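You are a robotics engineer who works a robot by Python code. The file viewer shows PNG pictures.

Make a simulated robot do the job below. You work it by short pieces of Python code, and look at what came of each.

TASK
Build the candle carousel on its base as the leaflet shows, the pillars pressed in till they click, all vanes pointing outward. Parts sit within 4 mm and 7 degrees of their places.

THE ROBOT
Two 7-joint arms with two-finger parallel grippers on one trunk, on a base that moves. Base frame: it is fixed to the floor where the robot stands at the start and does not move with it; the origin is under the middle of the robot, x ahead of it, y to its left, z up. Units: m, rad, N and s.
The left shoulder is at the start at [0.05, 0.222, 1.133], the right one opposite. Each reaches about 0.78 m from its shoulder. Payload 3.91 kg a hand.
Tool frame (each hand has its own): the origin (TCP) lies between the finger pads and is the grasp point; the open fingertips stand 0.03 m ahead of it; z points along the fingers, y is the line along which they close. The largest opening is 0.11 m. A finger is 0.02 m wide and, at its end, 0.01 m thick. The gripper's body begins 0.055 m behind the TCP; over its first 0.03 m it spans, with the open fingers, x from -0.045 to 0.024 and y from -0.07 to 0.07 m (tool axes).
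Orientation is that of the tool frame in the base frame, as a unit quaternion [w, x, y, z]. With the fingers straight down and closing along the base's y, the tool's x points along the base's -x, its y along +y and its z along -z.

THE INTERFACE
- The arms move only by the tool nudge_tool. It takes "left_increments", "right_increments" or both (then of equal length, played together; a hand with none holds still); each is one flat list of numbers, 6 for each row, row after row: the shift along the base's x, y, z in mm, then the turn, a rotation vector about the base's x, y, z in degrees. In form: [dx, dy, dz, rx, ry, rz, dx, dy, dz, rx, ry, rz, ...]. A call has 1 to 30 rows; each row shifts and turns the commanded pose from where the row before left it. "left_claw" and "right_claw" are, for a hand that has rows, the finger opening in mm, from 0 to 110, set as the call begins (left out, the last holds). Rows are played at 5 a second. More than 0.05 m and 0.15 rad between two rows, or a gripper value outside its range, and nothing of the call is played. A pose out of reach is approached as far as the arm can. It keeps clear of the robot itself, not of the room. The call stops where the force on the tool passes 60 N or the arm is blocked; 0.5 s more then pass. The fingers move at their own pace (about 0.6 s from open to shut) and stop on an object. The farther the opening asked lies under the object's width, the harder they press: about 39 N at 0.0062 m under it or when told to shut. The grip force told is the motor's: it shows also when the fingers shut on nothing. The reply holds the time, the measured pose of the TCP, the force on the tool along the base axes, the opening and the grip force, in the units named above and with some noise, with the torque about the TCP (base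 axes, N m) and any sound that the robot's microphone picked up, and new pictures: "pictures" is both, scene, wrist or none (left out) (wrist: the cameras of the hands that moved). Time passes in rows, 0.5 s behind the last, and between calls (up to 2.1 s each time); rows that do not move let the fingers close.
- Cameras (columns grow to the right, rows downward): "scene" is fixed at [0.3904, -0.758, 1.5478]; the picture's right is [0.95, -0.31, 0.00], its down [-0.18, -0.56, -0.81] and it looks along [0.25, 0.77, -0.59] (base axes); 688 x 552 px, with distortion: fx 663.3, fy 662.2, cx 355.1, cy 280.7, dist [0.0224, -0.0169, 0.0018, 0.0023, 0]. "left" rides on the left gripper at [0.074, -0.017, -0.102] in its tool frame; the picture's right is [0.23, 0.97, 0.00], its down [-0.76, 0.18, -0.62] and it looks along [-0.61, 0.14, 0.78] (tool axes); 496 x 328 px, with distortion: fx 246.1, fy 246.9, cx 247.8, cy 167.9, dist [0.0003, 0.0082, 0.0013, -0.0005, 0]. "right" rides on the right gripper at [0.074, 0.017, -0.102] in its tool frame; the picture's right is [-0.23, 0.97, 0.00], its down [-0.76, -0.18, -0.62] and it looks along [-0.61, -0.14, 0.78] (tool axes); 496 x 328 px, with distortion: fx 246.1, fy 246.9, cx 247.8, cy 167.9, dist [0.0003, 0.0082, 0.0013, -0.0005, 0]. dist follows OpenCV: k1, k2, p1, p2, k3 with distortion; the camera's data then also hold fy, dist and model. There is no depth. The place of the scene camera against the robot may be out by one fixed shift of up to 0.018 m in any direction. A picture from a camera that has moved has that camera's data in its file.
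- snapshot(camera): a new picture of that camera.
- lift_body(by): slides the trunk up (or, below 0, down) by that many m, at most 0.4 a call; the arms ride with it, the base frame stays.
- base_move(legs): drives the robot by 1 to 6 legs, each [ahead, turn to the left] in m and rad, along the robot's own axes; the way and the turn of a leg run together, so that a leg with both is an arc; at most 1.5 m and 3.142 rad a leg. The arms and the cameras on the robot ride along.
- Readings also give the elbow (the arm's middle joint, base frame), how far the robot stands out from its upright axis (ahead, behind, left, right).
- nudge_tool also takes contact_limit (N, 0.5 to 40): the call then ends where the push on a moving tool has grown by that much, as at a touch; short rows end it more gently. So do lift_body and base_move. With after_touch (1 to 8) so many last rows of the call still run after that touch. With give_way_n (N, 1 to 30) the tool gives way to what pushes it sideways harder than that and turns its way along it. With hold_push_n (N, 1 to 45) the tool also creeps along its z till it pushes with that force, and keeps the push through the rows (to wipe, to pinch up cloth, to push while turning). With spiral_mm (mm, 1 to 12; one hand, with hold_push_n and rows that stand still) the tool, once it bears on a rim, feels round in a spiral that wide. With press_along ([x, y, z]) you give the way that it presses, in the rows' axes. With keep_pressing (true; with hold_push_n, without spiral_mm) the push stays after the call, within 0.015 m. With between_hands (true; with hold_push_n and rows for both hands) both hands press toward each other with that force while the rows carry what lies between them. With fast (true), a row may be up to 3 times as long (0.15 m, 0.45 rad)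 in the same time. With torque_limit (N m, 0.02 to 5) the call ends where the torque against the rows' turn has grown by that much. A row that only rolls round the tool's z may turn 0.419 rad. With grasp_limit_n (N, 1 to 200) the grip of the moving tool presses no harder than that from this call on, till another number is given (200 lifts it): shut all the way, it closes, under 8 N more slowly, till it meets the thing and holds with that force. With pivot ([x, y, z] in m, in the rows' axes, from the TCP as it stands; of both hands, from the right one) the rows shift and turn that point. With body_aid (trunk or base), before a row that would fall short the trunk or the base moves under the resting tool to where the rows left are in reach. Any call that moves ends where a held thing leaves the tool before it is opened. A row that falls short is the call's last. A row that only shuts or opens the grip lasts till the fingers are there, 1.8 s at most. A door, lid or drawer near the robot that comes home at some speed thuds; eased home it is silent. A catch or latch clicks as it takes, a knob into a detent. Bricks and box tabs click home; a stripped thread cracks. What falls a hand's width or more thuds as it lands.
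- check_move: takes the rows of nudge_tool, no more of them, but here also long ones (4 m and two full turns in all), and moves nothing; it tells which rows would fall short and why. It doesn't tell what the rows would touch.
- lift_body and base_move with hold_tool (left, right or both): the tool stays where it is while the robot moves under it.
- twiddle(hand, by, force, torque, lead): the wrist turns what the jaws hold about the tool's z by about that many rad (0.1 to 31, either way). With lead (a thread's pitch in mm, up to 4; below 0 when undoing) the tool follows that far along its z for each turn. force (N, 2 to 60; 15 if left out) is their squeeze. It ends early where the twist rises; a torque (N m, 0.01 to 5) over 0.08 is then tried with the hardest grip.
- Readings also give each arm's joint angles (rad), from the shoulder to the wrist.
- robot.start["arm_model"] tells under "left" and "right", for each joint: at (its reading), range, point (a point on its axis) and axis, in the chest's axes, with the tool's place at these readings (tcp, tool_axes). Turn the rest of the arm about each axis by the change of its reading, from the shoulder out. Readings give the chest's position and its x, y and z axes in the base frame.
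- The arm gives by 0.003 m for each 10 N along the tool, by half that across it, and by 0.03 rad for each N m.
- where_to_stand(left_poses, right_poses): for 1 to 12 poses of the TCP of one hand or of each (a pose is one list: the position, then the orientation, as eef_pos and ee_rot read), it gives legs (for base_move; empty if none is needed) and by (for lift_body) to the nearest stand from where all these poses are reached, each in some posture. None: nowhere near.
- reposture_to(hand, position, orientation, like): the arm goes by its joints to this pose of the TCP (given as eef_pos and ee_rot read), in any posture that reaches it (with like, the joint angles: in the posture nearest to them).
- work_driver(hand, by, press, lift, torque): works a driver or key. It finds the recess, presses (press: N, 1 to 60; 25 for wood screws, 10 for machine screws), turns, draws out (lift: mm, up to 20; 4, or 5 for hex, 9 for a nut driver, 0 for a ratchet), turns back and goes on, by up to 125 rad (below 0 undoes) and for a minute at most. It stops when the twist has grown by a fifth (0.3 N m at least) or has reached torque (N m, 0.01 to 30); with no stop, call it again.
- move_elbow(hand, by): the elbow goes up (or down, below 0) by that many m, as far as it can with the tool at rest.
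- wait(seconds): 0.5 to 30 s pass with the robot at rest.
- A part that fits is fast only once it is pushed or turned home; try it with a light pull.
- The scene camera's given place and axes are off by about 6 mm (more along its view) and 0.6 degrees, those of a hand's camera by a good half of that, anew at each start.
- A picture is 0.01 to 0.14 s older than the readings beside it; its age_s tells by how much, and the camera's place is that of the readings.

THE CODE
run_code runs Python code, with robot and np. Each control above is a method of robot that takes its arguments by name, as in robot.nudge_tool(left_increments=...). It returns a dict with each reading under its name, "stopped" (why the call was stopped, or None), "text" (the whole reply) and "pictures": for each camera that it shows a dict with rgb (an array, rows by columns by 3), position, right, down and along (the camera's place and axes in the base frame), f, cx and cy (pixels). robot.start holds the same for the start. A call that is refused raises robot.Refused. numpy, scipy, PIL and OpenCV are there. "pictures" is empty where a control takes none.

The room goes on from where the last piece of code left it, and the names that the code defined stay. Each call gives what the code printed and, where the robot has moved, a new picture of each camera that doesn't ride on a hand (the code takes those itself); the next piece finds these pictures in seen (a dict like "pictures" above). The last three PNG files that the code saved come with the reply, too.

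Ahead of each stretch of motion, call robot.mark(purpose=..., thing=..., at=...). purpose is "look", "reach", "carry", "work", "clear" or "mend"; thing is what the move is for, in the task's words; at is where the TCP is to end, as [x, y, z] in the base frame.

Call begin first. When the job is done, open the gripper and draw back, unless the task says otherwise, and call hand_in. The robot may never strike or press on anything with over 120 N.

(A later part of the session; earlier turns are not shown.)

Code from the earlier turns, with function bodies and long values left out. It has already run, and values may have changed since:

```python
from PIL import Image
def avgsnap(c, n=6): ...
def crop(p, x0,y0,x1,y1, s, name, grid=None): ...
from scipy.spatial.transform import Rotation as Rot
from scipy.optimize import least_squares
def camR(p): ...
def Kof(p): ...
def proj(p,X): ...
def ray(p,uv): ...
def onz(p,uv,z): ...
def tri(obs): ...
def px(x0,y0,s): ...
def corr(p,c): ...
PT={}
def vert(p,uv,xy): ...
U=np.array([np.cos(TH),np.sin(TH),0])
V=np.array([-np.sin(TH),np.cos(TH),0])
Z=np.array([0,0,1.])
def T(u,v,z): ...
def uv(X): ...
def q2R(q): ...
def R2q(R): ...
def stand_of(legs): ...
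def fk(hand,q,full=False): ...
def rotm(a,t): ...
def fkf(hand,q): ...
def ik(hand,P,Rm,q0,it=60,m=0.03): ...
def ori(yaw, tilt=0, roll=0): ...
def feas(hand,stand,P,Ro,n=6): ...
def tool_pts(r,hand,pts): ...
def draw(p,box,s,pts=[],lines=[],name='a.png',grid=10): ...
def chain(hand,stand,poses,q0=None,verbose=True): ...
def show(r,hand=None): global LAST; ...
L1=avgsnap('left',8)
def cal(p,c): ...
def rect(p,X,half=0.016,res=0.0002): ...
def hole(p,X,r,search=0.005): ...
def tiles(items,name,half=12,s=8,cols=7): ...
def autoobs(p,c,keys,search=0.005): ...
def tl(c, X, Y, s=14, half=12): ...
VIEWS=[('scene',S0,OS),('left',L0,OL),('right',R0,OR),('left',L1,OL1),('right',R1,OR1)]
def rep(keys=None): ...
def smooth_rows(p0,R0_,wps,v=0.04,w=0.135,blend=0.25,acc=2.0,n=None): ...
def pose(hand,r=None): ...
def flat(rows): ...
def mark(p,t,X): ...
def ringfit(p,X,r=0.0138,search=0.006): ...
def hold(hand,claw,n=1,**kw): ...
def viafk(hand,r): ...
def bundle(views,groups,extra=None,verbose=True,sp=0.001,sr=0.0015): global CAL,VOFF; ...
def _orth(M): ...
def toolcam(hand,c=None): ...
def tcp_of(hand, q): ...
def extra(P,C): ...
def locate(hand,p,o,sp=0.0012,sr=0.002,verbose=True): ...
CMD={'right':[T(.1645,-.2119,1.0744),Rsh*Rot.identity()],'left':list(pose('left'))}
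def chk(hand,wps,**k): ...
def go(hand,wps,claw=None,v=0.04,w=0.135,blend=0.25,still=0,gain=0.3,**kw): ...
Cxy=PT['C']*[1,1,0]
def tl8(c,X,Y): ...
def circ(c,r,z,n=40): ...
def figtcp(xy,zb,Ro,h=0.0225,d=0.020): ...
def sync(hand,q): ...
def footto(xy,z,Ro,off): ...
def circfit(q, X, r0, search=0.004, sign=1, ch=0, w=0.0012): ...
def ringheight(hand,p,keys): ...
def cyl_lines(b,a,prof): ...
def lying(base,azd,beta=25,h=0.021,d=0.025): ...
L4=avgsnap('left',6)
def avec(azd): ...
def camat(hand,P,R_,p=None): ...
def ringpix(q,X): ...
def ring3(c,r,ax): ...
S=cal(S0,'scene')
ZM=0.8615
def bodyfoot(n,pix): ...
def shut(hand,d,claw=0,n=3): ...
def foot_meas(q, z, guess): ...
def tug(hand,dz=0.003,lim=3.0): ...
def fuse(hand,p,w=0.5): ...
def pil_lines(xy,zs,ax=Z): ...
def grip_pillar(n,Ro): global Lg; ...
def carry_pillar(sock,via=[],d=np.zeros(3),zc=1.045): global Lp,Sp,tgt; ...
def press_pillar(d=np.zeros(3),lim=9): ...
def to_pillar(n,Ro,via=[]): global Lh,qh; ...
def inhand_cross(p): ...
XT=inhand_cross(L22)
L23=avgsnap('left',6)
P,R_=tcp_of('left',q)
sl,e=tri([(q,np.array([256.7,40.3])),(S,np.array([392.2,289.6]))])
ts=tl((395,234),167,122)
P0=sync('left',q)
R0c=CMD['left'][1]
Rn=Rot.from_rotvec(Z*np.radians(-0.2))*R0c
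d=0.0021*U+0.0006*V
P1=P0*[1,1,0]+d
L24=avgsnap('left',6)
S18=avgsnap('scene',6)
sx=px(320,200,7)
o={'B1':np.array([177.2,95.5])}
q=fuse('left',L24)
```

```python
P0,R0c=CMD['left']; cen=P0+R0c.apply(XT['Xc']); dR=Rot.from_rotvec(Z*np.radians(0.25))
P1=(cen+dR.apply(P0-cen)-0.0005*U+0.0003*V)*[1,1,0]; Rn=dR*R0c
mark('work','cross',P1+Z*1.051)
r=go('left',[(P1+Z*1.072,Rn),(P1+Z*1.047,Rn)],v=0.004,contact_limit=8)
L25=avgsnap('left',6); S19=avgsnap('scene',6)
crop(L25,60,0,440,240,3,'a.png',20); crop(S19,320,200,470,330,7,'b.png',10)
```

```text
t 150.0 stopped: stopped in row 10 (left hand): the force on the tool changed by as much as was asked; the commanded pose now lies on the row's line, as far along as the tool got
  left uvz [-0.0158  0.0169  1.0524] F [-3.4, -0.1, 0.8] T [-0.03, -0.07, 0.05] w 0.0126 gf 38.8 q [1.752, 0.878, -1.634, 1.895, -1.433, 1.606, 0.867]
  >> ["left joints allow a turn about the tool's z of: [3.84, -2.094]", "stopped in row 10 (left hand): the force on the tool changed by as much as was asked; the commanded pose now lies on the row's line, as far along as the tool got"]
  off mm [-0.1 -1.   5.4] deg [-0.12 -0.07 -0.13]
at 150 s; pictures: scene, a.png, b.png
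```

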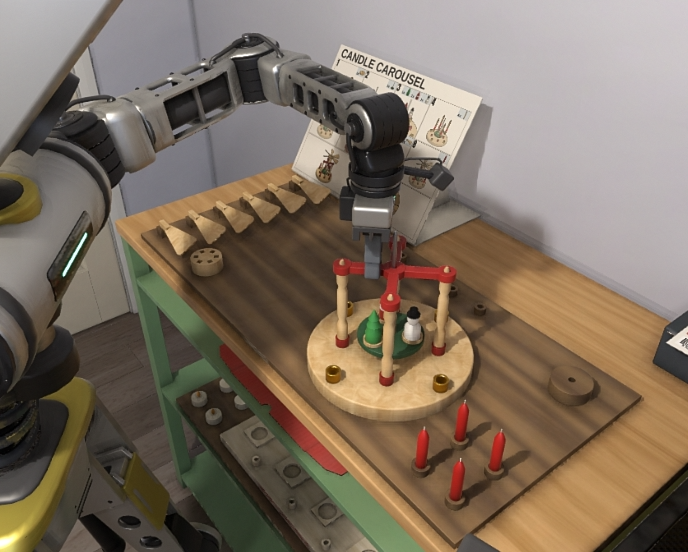

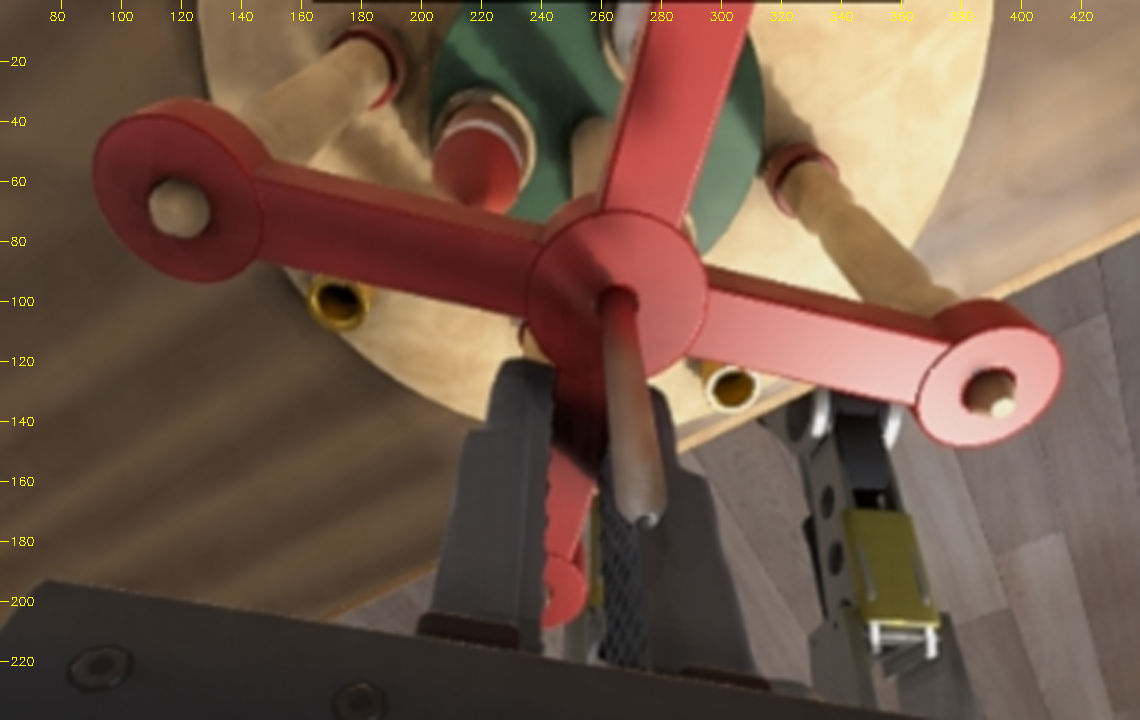

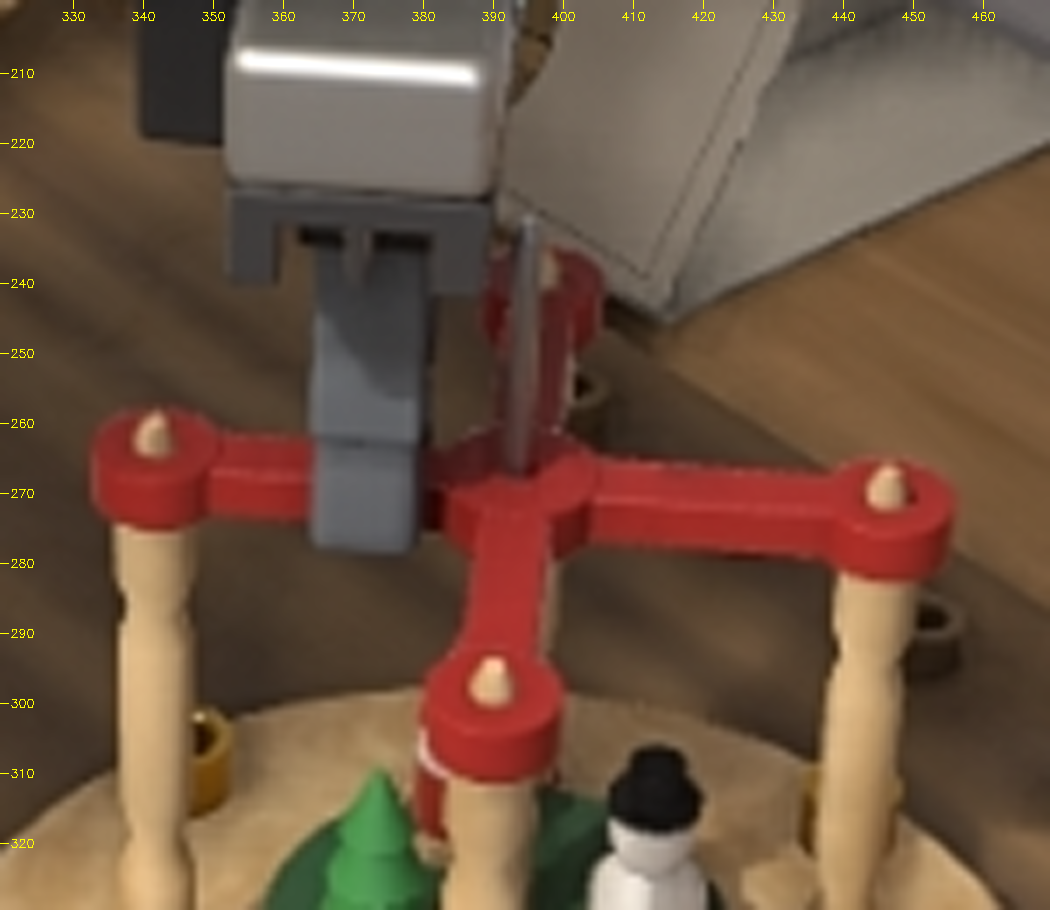

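```python
P0=CMD['left'][0].copy()
r=go('left',[(P0-Z*0.007,None)],v=0.002,contact_limit=14)
S20=avgsnap('scene',6)
Image.fromarray(np.vstack([crop(p,325,230,465,320,6,None,10) for p in [S19,S20]])).save('b.png')
```

```text
t 151.9 stopped: stopped in row 6 (left hand): the force on the tool changed by as much as was asked; the commanded pose now lies on the row's line, as far along as the tool got
  left uvz [-0.0157  0.0167  1.0524] F [-3.4, 0.6, 0.9] T [0.01, 0.0, 0.03] w 0.0129 gf 38.4 q [1.749, 0.876, -1.632, 1.894, -1.433, 1.607, 0.869]
  >> ["left joints allow a turn about the tool's z of: [3.84, -2.094]", "stopped in row 6 (left hand): the force on the tool changed by as much as was asked; the commanded pose now lies on the row's line, as far along as the tool got"]
  off mm [ 0.1 -0.1  7. ] deg [0.16 0.2  0.11]
at 152 s; pictures: scene, b.png
```

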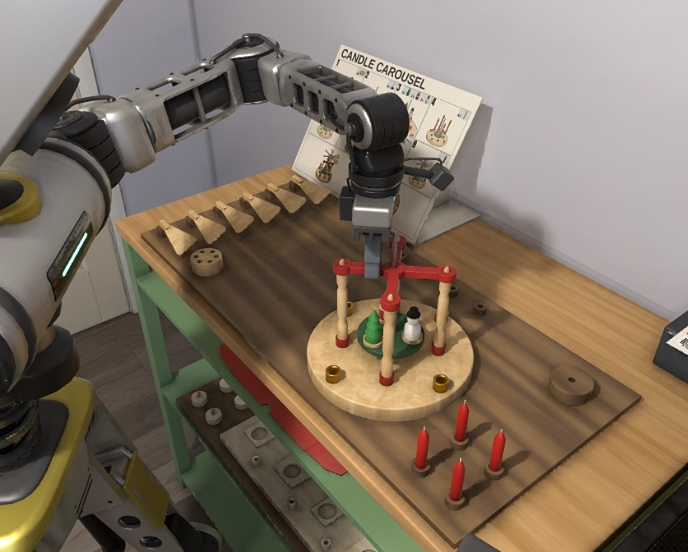

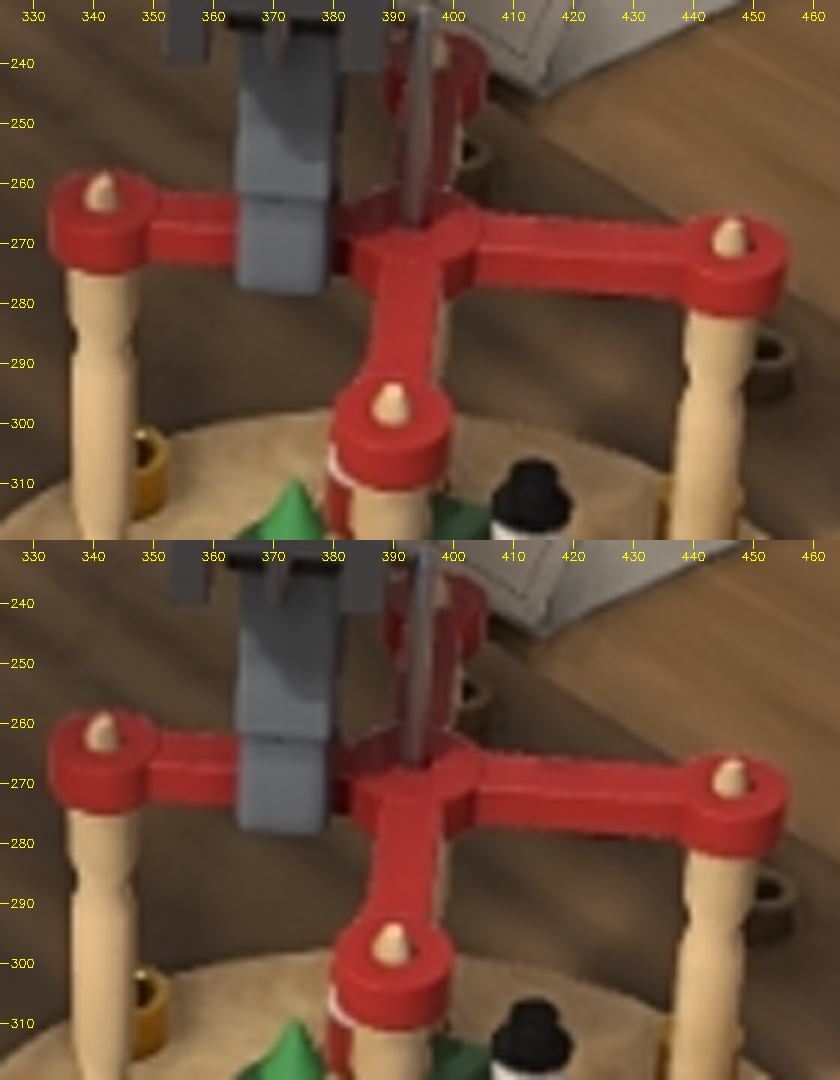

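```python
HUB=np.mean([PT[f'H{i}'] for i in range(6)],0)
azh=np.mean([((np.degrees(np.arctan2((PT[f'H{i}']-HUB)@V,(PT[f'H{i}']-HUB)@U))+0)%60) for i in range(6)]); RH=np.mean([np.linalg.norm(PT[f'H{i}']-HUB) for i in range(6)]); print(uv(HUB),azh,RH)
P0=pose('left')[0]; CMD['left'][0]=P0
Rh=ori(-90,0,180); Ph=HUB*[1,1,0]+Z*(ZM+0.034)
Rhp=ori(-90+60-azh,0,180)
wp=[(P0*[1,1,0]+Z*1.115,None),(T(-0.04,0.15,1.10),ori(-60,0,180)),(Ph+Z*0.10,Rh),(Ph+Z*0.055,Rh)]
ok=chk('left',wp+[(Ph,Rh),(Ph+Z*0.12,Rh),(Cxy+Z*1.15,Rhp),(Cxy+Z*1.1,Rhp)])
```

```text
[-0.0967  0.3881  0.8848] 23.704333840544887 0.018303490140992265
30 rows: every row is in reach
at 152 s; pictures: scene
```

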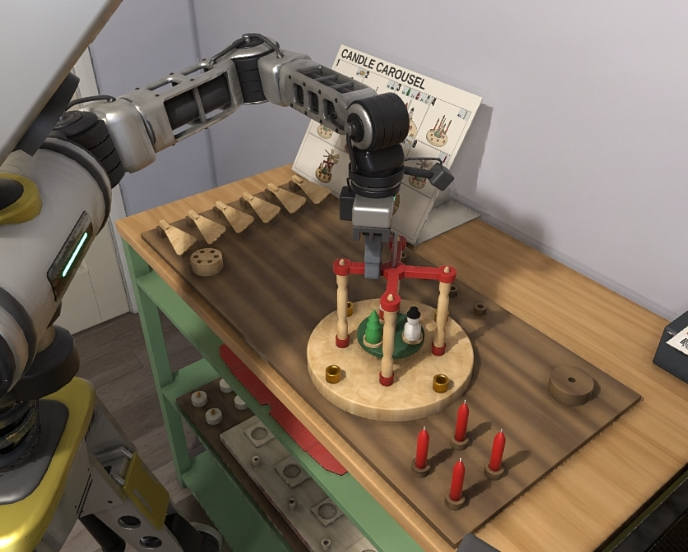

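```python
mark('clear','cross',P0*[1,1,0]+Z*1.115)
hold('left',30,1)
mark('reach','hub',Ph)
r=go('left',wp,claw=68,still=1)
L26=avgsnap('left',6); S21=avgsnap('scene',6); q=fuse('left',L26)
draw(q,(60,0,440,240),4,[PT[f'H{i}'] for i in range(6)],name='a.png',grid=20)
```

```text
t 152.4 stopped: None
  left uvz [-0.0142  0.0176  1.0499] F [0.3, 0.0, 0.6] T [0.03, 0.02, -0.04] w 0.0299 gf 0.2 q [1.747, 0.878, -1.632, 1.895, -1.436, 1.606, 0.869]
  >> ["left joints allow a turn about the tool's z of: [3.84, -2.094]"]
t 155.9 stopped: None
  left uvz [-0.0961  0.3883  0.9465] F [0.3, -0.4, -0.1] T [0.0, -0.01, 0.01] w 0.0678 gf 0.1 q [1.695, 2.391, -1.866, 2.384, -1.787, 1.489, -0.923]
  >> ["left joints allow a turn about the tool's z of: [2.094, -4.014]"]
  off mm [ 0.6  0.2 -4. ] deg [-0.04 -0.25  0.08]
fused [-96.6 388.6 946.1]
at 156 s; pictures: scene, a.png
```

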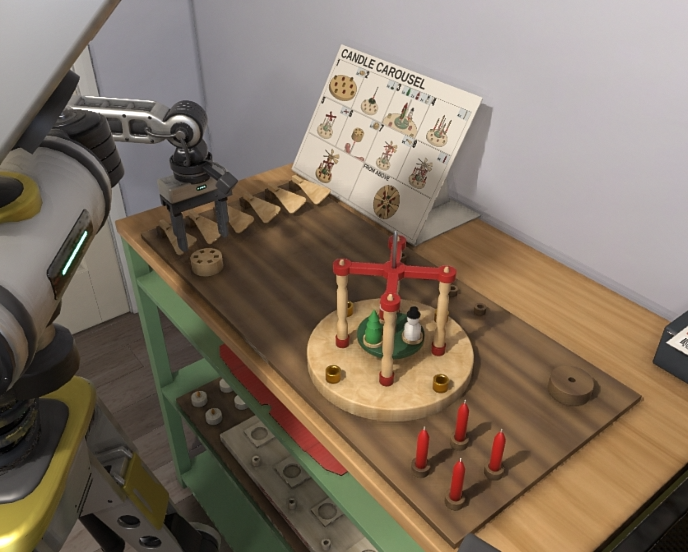

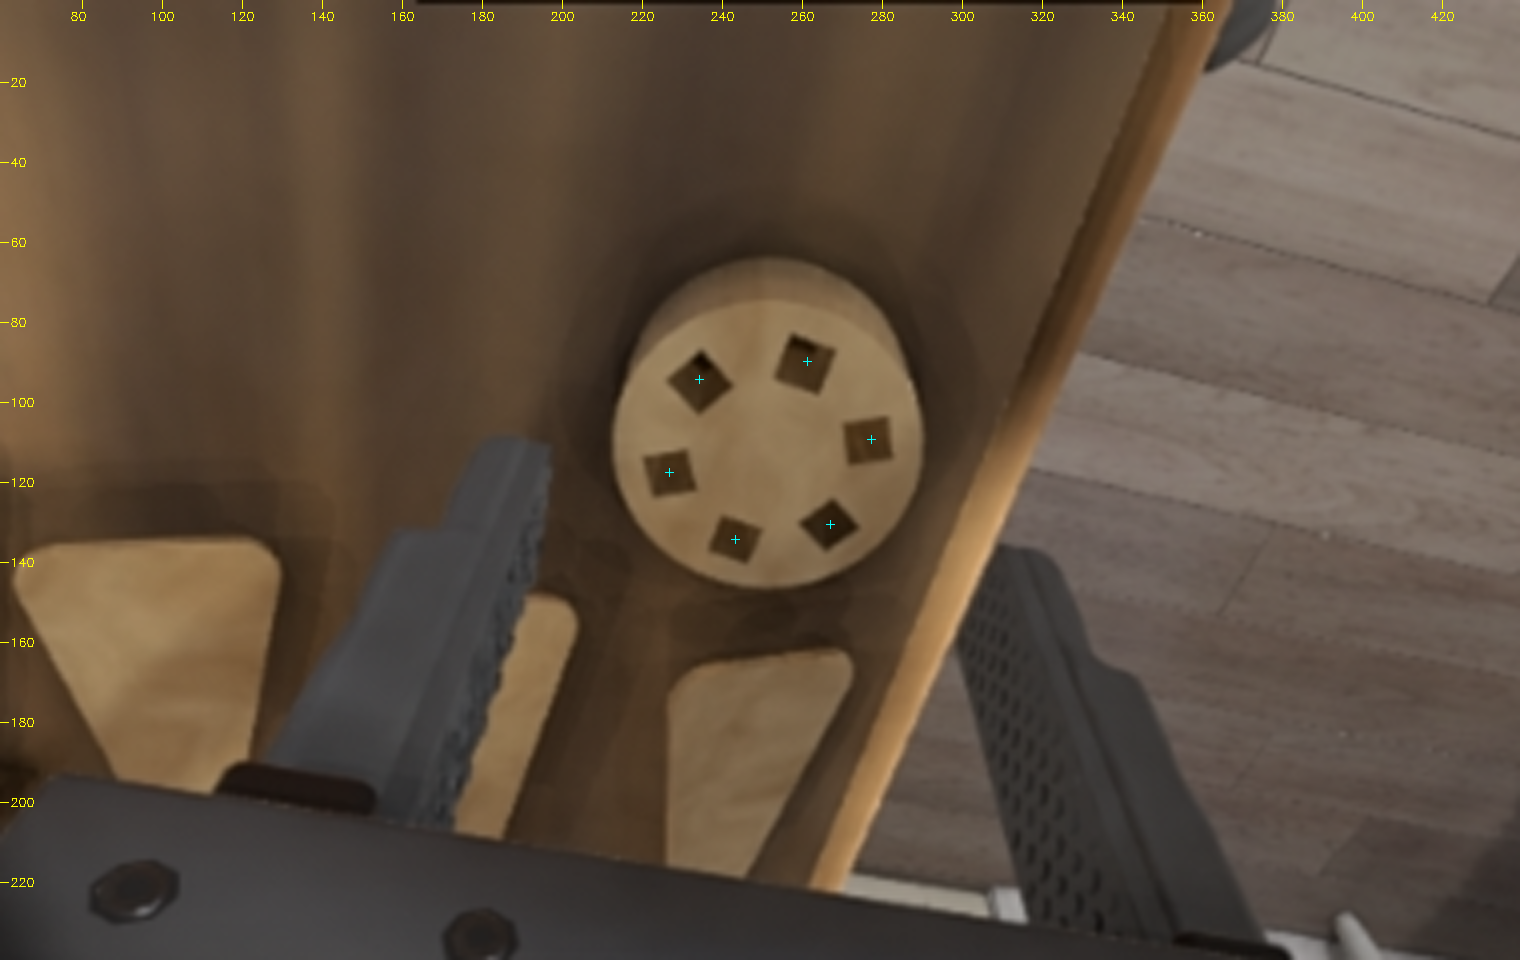

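```python
HK=[f'H{i}' for i in range(6)]
o,it=autoobs(L26,'left',HK,0.003); q=locate('left',L26,o); VIEWS.append(('left',L26,o)); sync('left',q)
r=go('left',[(Ph+Z*0.025,Rh),(Ph+Z*0.001,Rh)],claw=64,v=0.018,still=1)
L27=avgsnap('left',6); o,it=autoobs(L27,'left',HK,0.004); q=locate('left',L27,o); P,R_=tcp_of('left',q); print('hub in tool',R_.inv().apply(HUB-P))
draw(q,(140,40,380,240),4,[PT[k] for k in HK],name='a.png',grid=20)
```

```text
locate {'H0': [0.0, -0.0], 'H1': [0.0, 0.1], 'H2': [-0.3, -0.0], 'H3': [-0.3, -0.0], 'H4': [0.2, 0.2], 'H5': [0.4, -0.2]} tcp [-96.5 387.5 947.6] reading [-96.1 388.3 946.5]
t 157.3 stopped: None
  left uvz [-0.0957  0.3909  0.897 ] F [0.1, 0.0, -0.4] T [0.01, 0.01, -0.01] w 0.0637 gf 0.0 q [1.705, 2.346, -2.072, 2.309, -1.913, 1.346, -0.911]
  >> ["left joints allow a turn about the tool's z of: [2.094, -4.014]"]
  off mm [1.  2.7 0.5] deg [-0.22  0.29  0.08]
locate {'H0': [-0.0, -0.2], 'H1': [0.2, -0.0], 'H2': [-0.5, -0.0], 'H3': [-0.3, 0.1], 'H4': [0.0, 0.3], 'H5': [0.6, -0.1]} tcp [-94.4 387.8 899.2] reading [-95.7 390.9 897. ]
hub in tool [-0.0003  0.0022  0.0144]
at 157 s; pictures: scene, a.png
```

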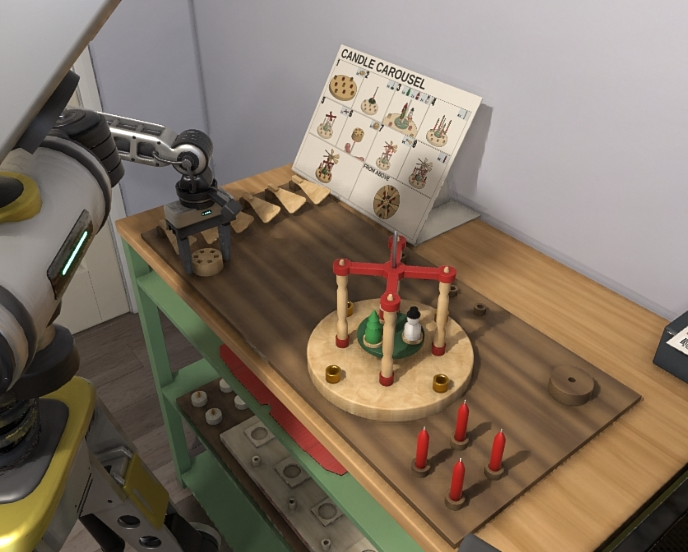

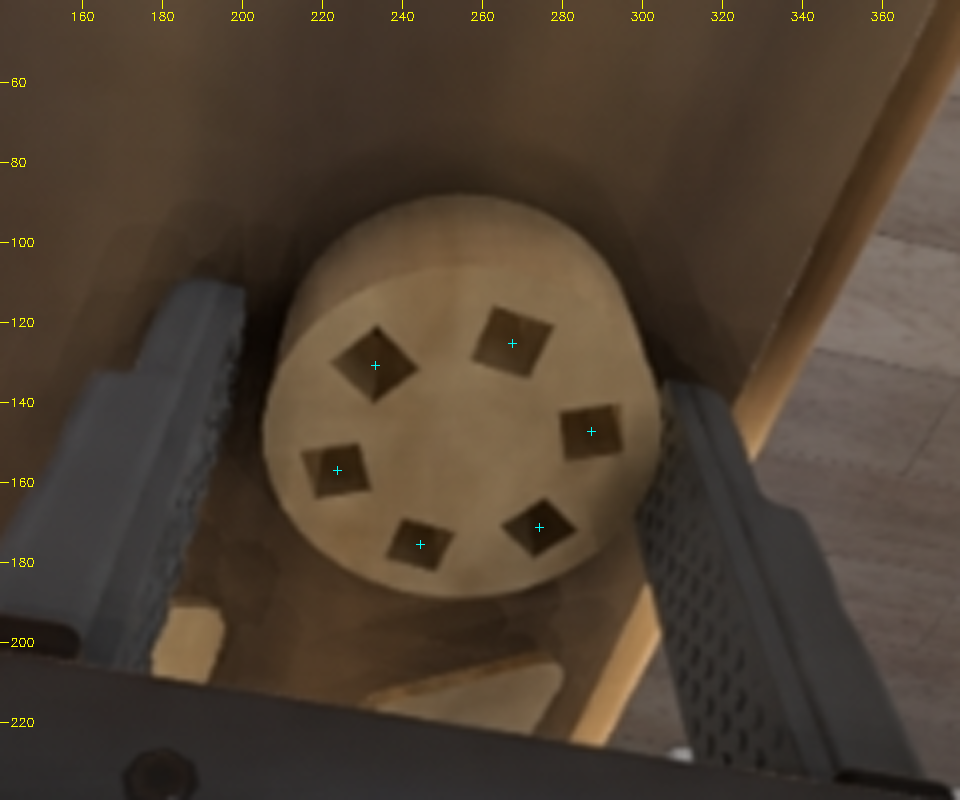

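```python
CMD['left'][0]=T(-.0951,.3895,.8973)
r=shut('left',-0.0015*U,claw=47,n=3)
L28=avgsnap('left',6)
def hexfit(q,guess,z,az0,keys=range(6),R=0.018,search=0.004,freez=True):
    obs={}
    for i in keys:
        X=guess*[1,1,0]+Z*z+R*avec(az0+60*i); obs[i]=hole(q,X,0.0044,search)[0]
    def f(x): return np.concatenate([proj(q,np.array([x[0],x[1],x[2] if freez else z])+R*avec(x[3]+60*i))-obs[i] for i in obs])
    s=least_squares(f,np.r_[guess[:2],z,az0],x_scale=[.001,.001,.001,1]); x=s.x
    print('hex',np.round(uv(np.array([x[0],x[1],x[2]]))*1e3,1),'az %.1f'%x[3],'res',np.round(np.abs(s.fun).max(),2))
    return np.array([x[0],x[1],x[2] if freez else z]),x[3],obs
Pg,Rg=CMD['left']; q=camat('left',Pg,Rg,L28)
c,a0,_=hexfit(q,HUB,0.8848,azh); HT=Rg.inv().apply(c-Pg); print('hub top centre in tool',HT)
Rhp=Rot.from_rotvec(Z*np.radians(60-a0))*Rg
Pc=Cxy-Rhp.apply(HT)*[1,1,0]
mark('carry','hub',Pc+Z*1.112)
wp=[(Pg+Z*0.12,Rg),(T(-0.03,0.15,1.15),ori(-66,0,180)),(Pc+Z*1.158,Rhp),(Pc+Z*1.135,Rhp)]
r=go('left',wp,v=0.035,still=2)
L29=avgsnap('left',6); S22=avgsnap('scene',8); q=fuse('left',L29)
draw(q,(100,0,420,240),4,[PT['T'+k] for k in ['R1','R2','R3','R4']]+[Cxy+Z*1.031],name='a.png',grid=20)
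draw(cal(S22,'scene'),(340,160,460,300),7,[Cxy+Z*1.0888],name='b.png')
```

```text
t 158.3 stopped: None
  left uvz [-0.0966  0.3901  0.8963] F [-1.0, 0.7, 0.6] T [-0.03, -0.03, 0.02] w 0.0541 gf 38.3 q [1.703, 2.347, -2.073, 2.316, -1.915, 1.346, -0.908]
  >> ["left joints allow a turn about the tool's z of: [2.094, -4.014]"]
hex [-96.8 388.6 884.9] az 23.5 res 0.31
hub top centre in tool [0.0009 0.0002 0.0124]
t 162.6 stopped: None
  left uvz [ 0.0027 -0.0013  1.1348] F [0.1, 0.2, -1.3] T [0.0, -0.03, 0.0] w 0.0541 gf 38.6 q [1.881, 0.775, -1.562, 1.696, -1.319, 1.761, 0.639]
  >> ["left joints allow a turn about the tool's z of: [3.665, -2.443]"]
  off mm [-0.6  0.3 -0.2] deg [-0.32 -0.26 -0.29]
fused [   2.4   -1.6 1134.8]
at 163 s; pictures: scene, a.png, b.png
```

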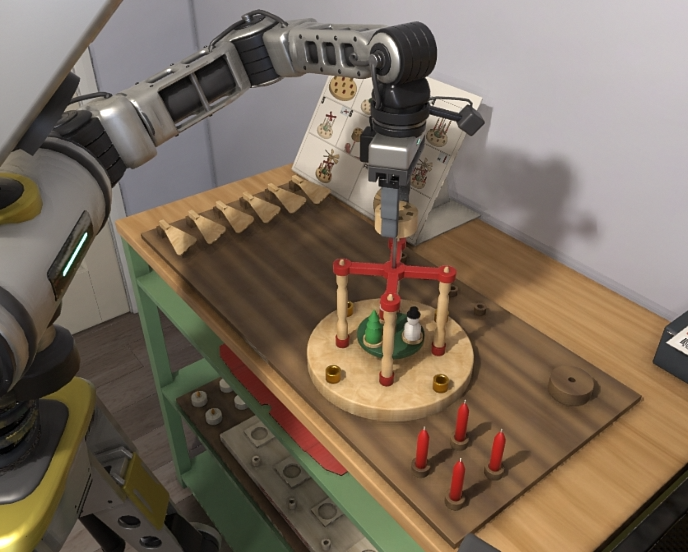

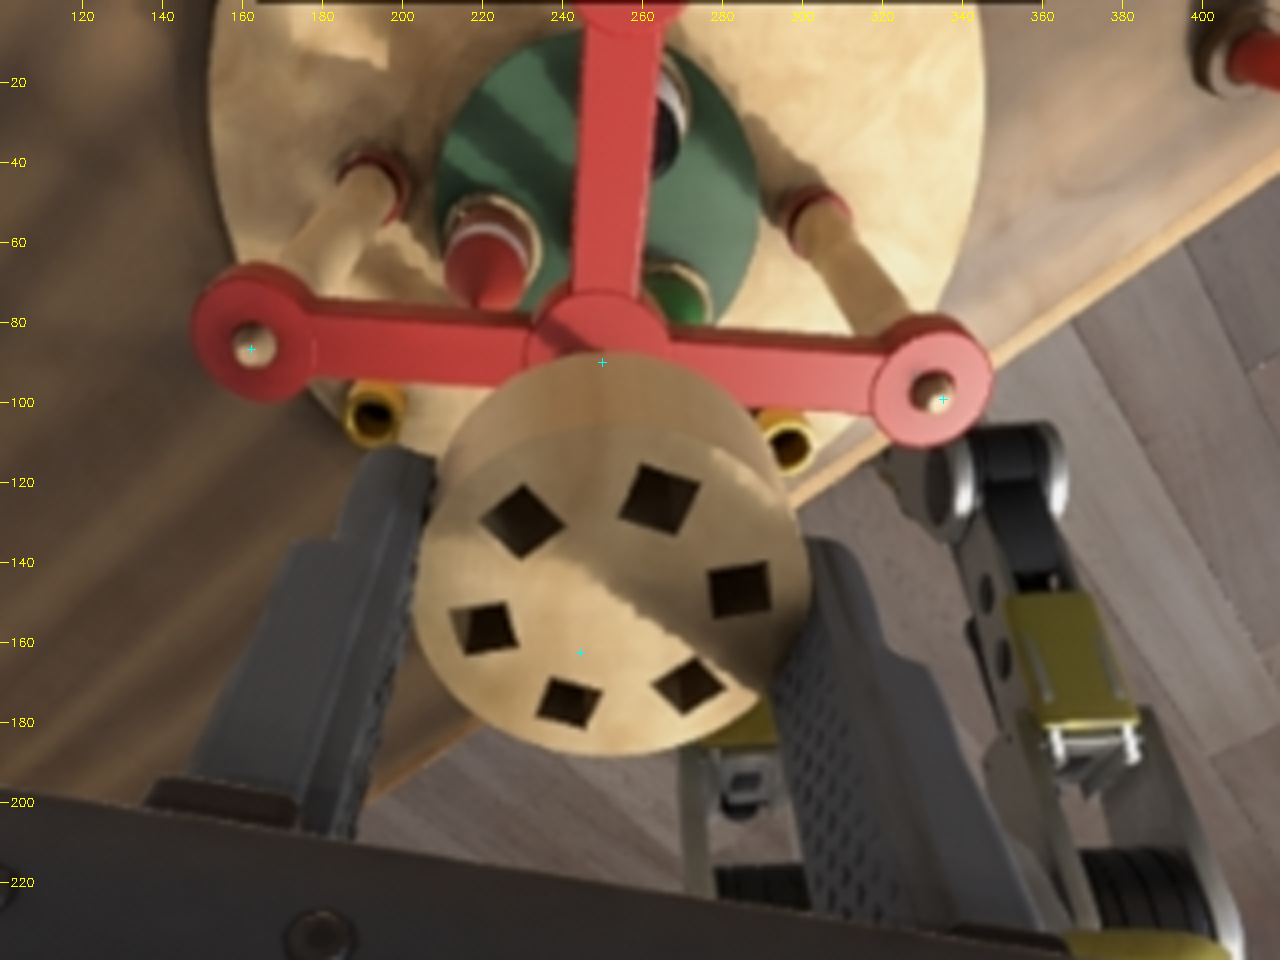

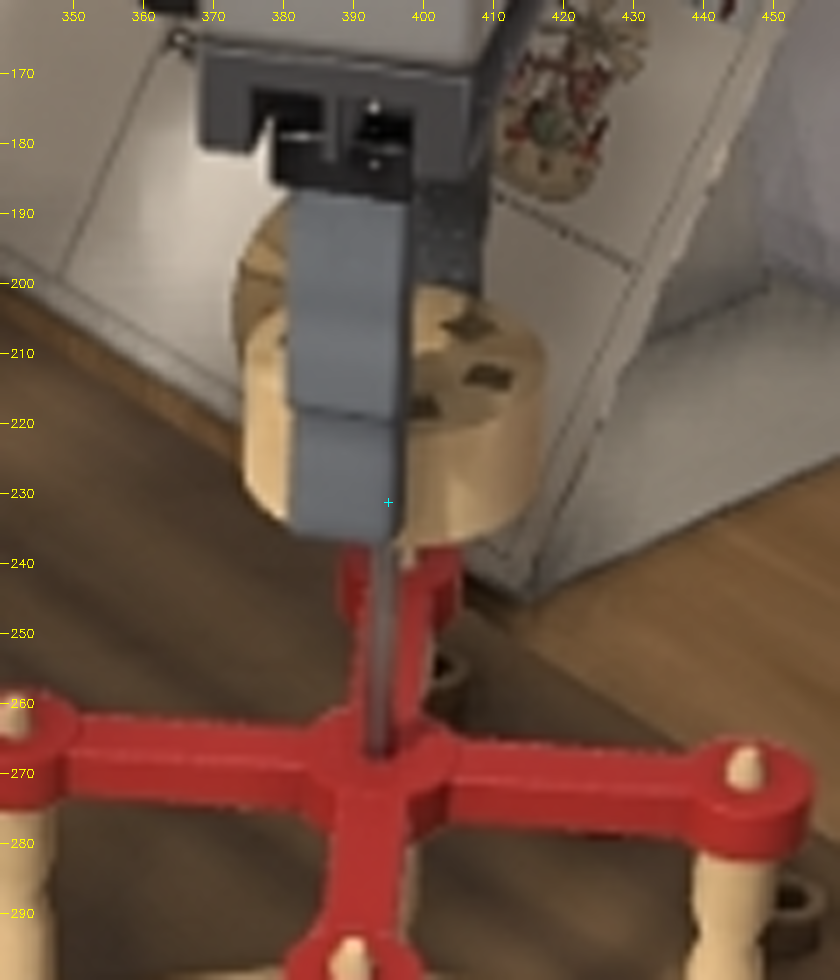

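```python
lq=px(100,0,4)
o={'TR1':lq(251,347),'TR4':lq(937,401),'B1':lq(373,413),'B3':lq(786,442)}
q=locate('left',L29,o); P,R_=tcp_of('left',q); hc=P+R_.apply(HT); print('hub centre',uv(hc),'bottom',uv(P+R_.apply(HT+[0,0,0.0235])))
for k,c in [('x',(470,326)),('y',(489,376))]: pass
ln=[circ(hc,0.0273,hc[2]),circ(hc,0.0273,hc[2]-0.0235)]
draw(cal(S22,'scene'),(365,190,425,250),12,[hc+0.018*avec(60*i) for i in range(6)],ln,name='b.png')
draw(q,(140,50,360,130),6,[Cxy+Z*1.031],[circ(Cxy,0.015,1.031),circ(PT['R1'],0.0125,1.031),circ(PT['R4'],0.0125,1.031)],name='a.png')
tiles([('tip',S21,np.array([395.,234]),[proj(S,Cxy+Z*1.0888)])],'c.png',half=12,s=20,cols=1)
```

```text
locate {'TR1': [-0.1, 0.1], 'TR4': [0.3, -0.6], 'B1': [0.2, 0.4], 'B3': [-0.4, 0.2]} tcp [   2.5   -2.7 1136.4] reading [   2.7   -1.3 1134.8]
hub centre [ 0.0028 -0.0035  1.124 ] bottom [ 0.0028 -0.0036  1.1005]
at 163 s; pictures: b.png, a.png, c.png
```

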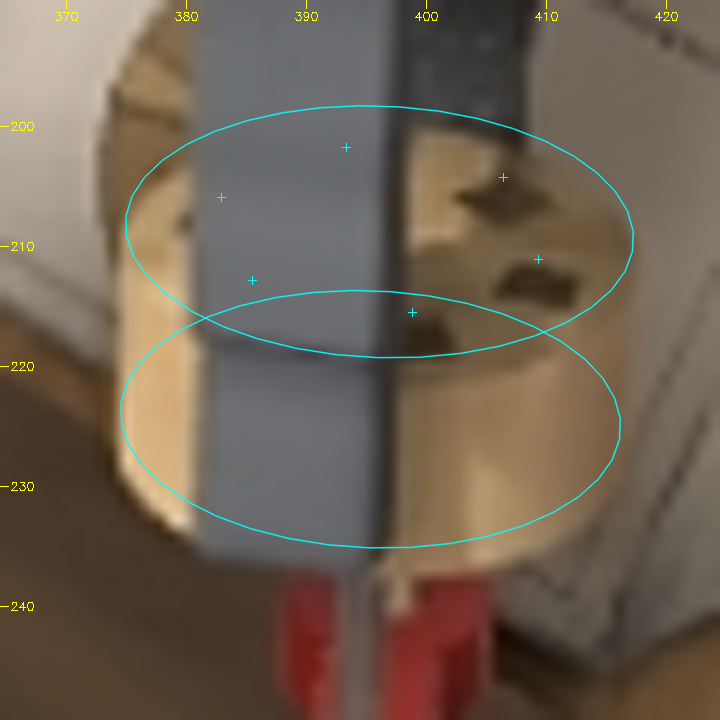

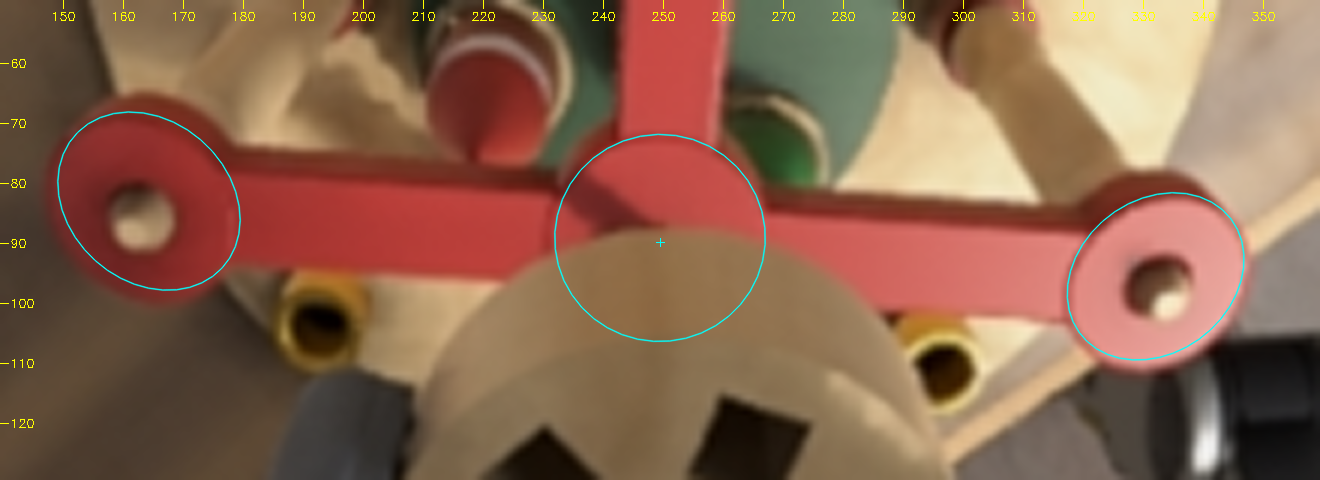

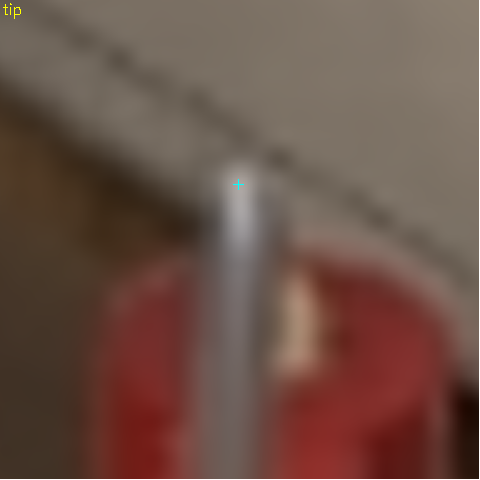

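```python
P0=CMD['left'][0].copy(); d=0.0011*U+0.0010*V
mark('work','hub',P0*[1,1,0]+d+Z*1.11)
r=go('left',[(P0+d-Z*0.003,None),(P0*[1,1,0]+d+Z*1.10,None)],v=0.004,contact_limit=7)
L30=avgsnap('left',6); S23=avgsnap('scene',6)
crop(L30,100,0,420,240,3,'a.png',20); crop(S23,340,170,460,300,7,'b.png',10)
```

```text
t 165.2 stopped: stopped in row 10 (left hand): the force on the tool changed by as much as was asked; the commanded pose now lies on the row's line, as far along as the tool got
  left uvz [ 0.0027 -0.0007  1.1101] F [0.5, -0.2, 0.7] T [-0.03, 0.02, -0.01] w 0.0541 gf 38.6 q [1.838, 0.796, -1.574, 1.735, -1.354, 1.717, 0.648]
  >> ["left joints allow a turn about the tool's z of: [3.665, -2.443]", "stopped in row 10 (left hand): the force on the tool changed by as much as was asked; the commanded pose now lies on the row's line, as far along as the tool got"]
  off mm [-0.8 -0.1 10.1] deg [-0.13 -0.1  -0.04]
at 165 s; pictures: scene, a.png, b.png
```

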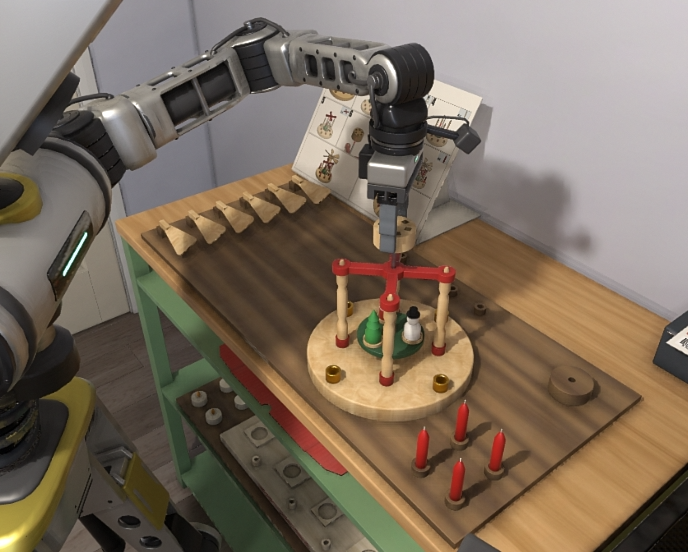

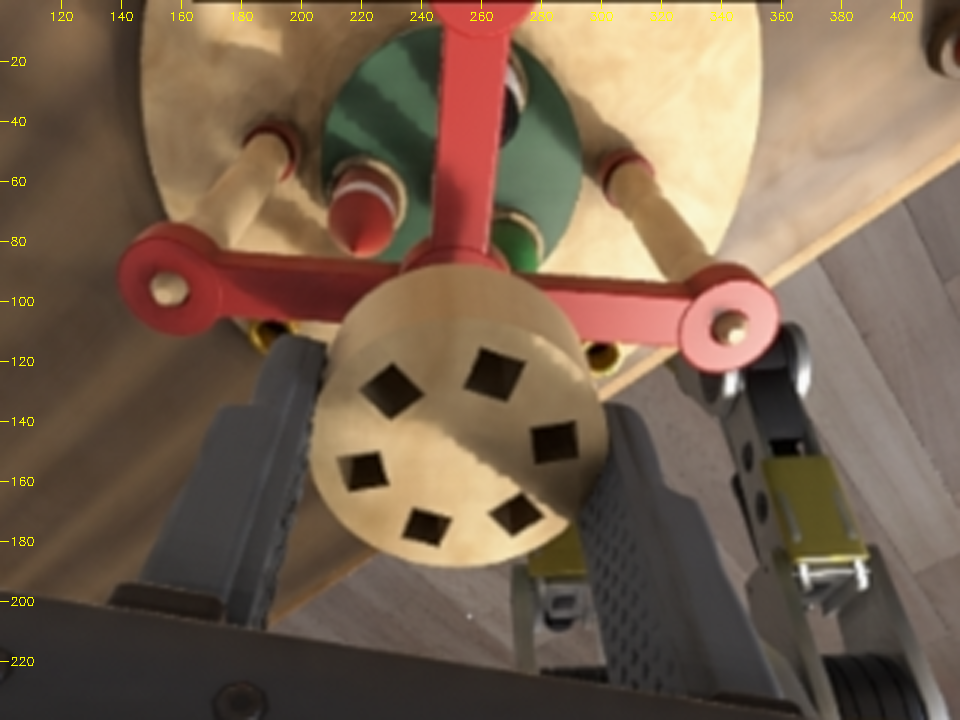

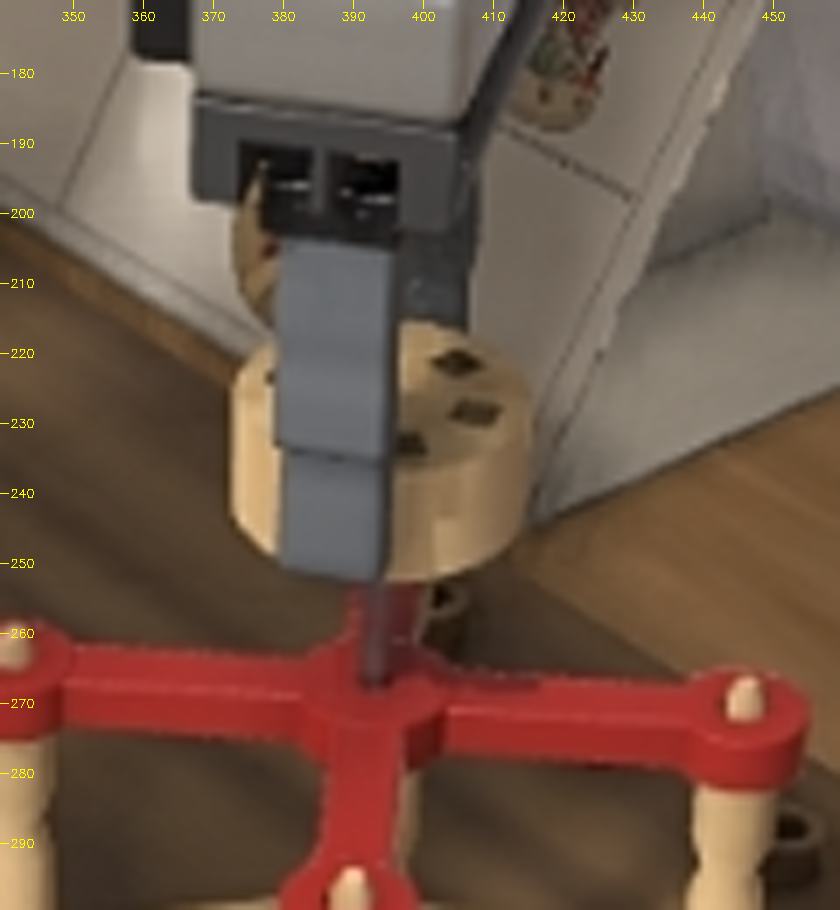

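```python
P0=CMD['left'][0].copy()
r=go('left',[(P0-Z*0.008,None)],v=0.002,contact_limit=14)
S24=avgsnap('scene',6)
Image.fromarray(np.hstack([crop(p,360,195,430,280,8,None,10) for p in [S23,S24]])).save('b.png')
```

```text
t 167.1 stopped: stopped in row 6 (left hand): the force on the tool changed by as much as was asked; the commanded pose now lies on the row's line, as far along as the tool got
  left uvz [ 0.0039 -0.0013  1.11  ] F [-0.1, -0.6, 1.4] T [0.0, -0.02, 0.0] w 0.0541 gf 38.9 q [1.834, 0.796, -1.571, 1.728, -1.353, 1.717, 0.649]
  >> ["left joints allow a turn about the tool's z of: [3.665, -2.443]", "stopped in row 6 (left hand): the force on the tool changed by as much as was asked; the commanded pose now lies on the row's line, as far along as the tool got"]
  off mm [ 1.2 -0.6  7.9] deg [-0.01  0.36  0.22]
at 167 s; pictures: scene, b.png
```

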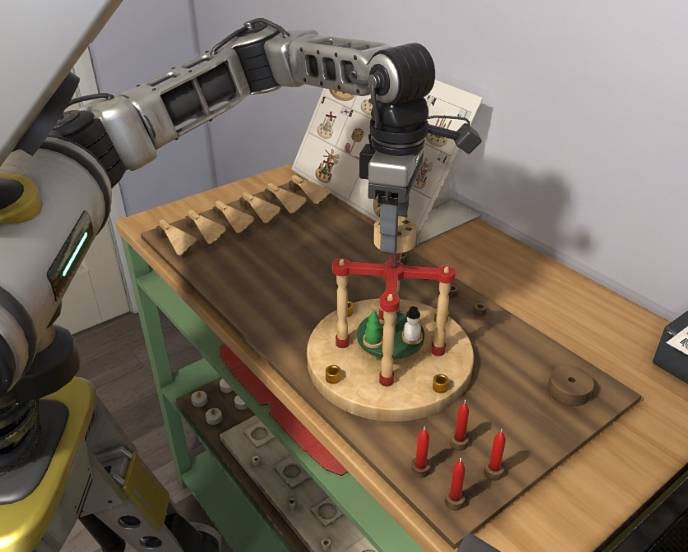

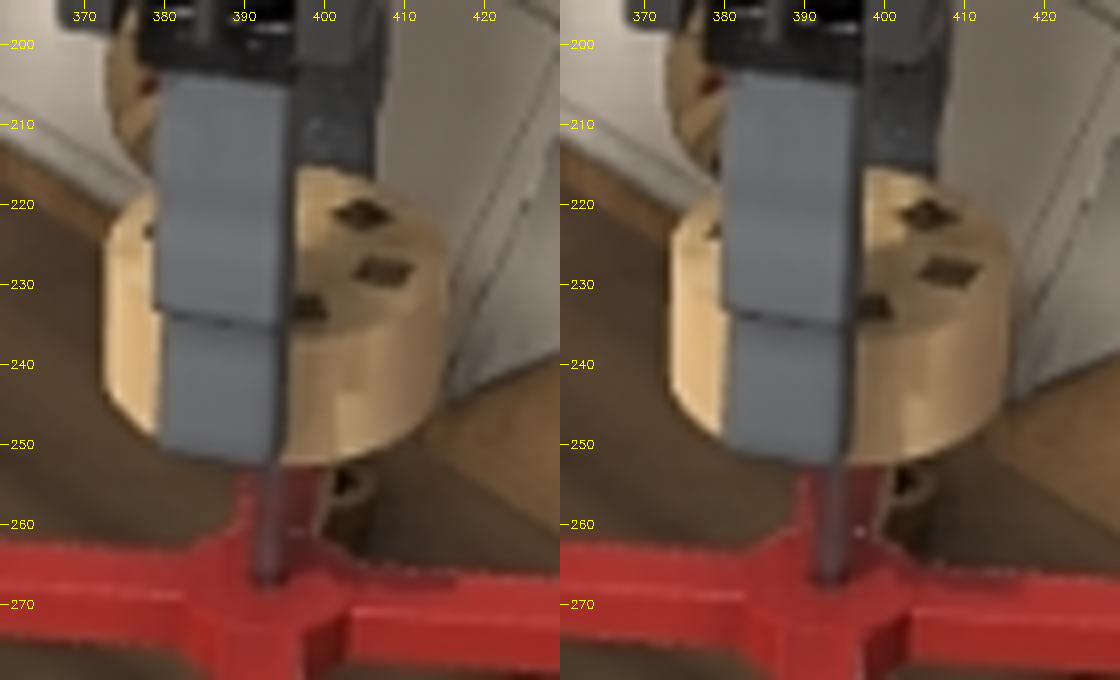

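```python
mark('clear','hub',CMD['left'][0]+Z*0.06)
r=hold('left',66,1)
L31=avgsnap('left',6); q=fuse('left',L31)
HC,HA,_=hexfit(q,Cxy,1.0977,0.0)
S25=avgsnap('scene',16)
crop(S25,150,165,340,262,8,'a.png',10); crop(L1,255,60,385,220,8,'b.png',10); crop(L4,300,130,400,215,10,'c.png',10)
```

```text
t 167.7 stopped: None
  left uvz [ 0.0038 -0.0016  1.1084] F [-0.5, -0.5, -0.3] T [-0.02, 0.01, -0.02] w 0.066 gf 0.1 q [1.833, 0.796, -1.573, 1.73, -1.354, 1.716, 0.649]
  >> ["left joints allow a turn about the tool's z of: [3.665, -2.443]"]
fused [   3.4   -1.3 1109.2]
hex [   4.4   -2.5 1098. ] az -0.0 res 0.2
at 168 s; pictures: scene, a.png, b.png, c.png
```

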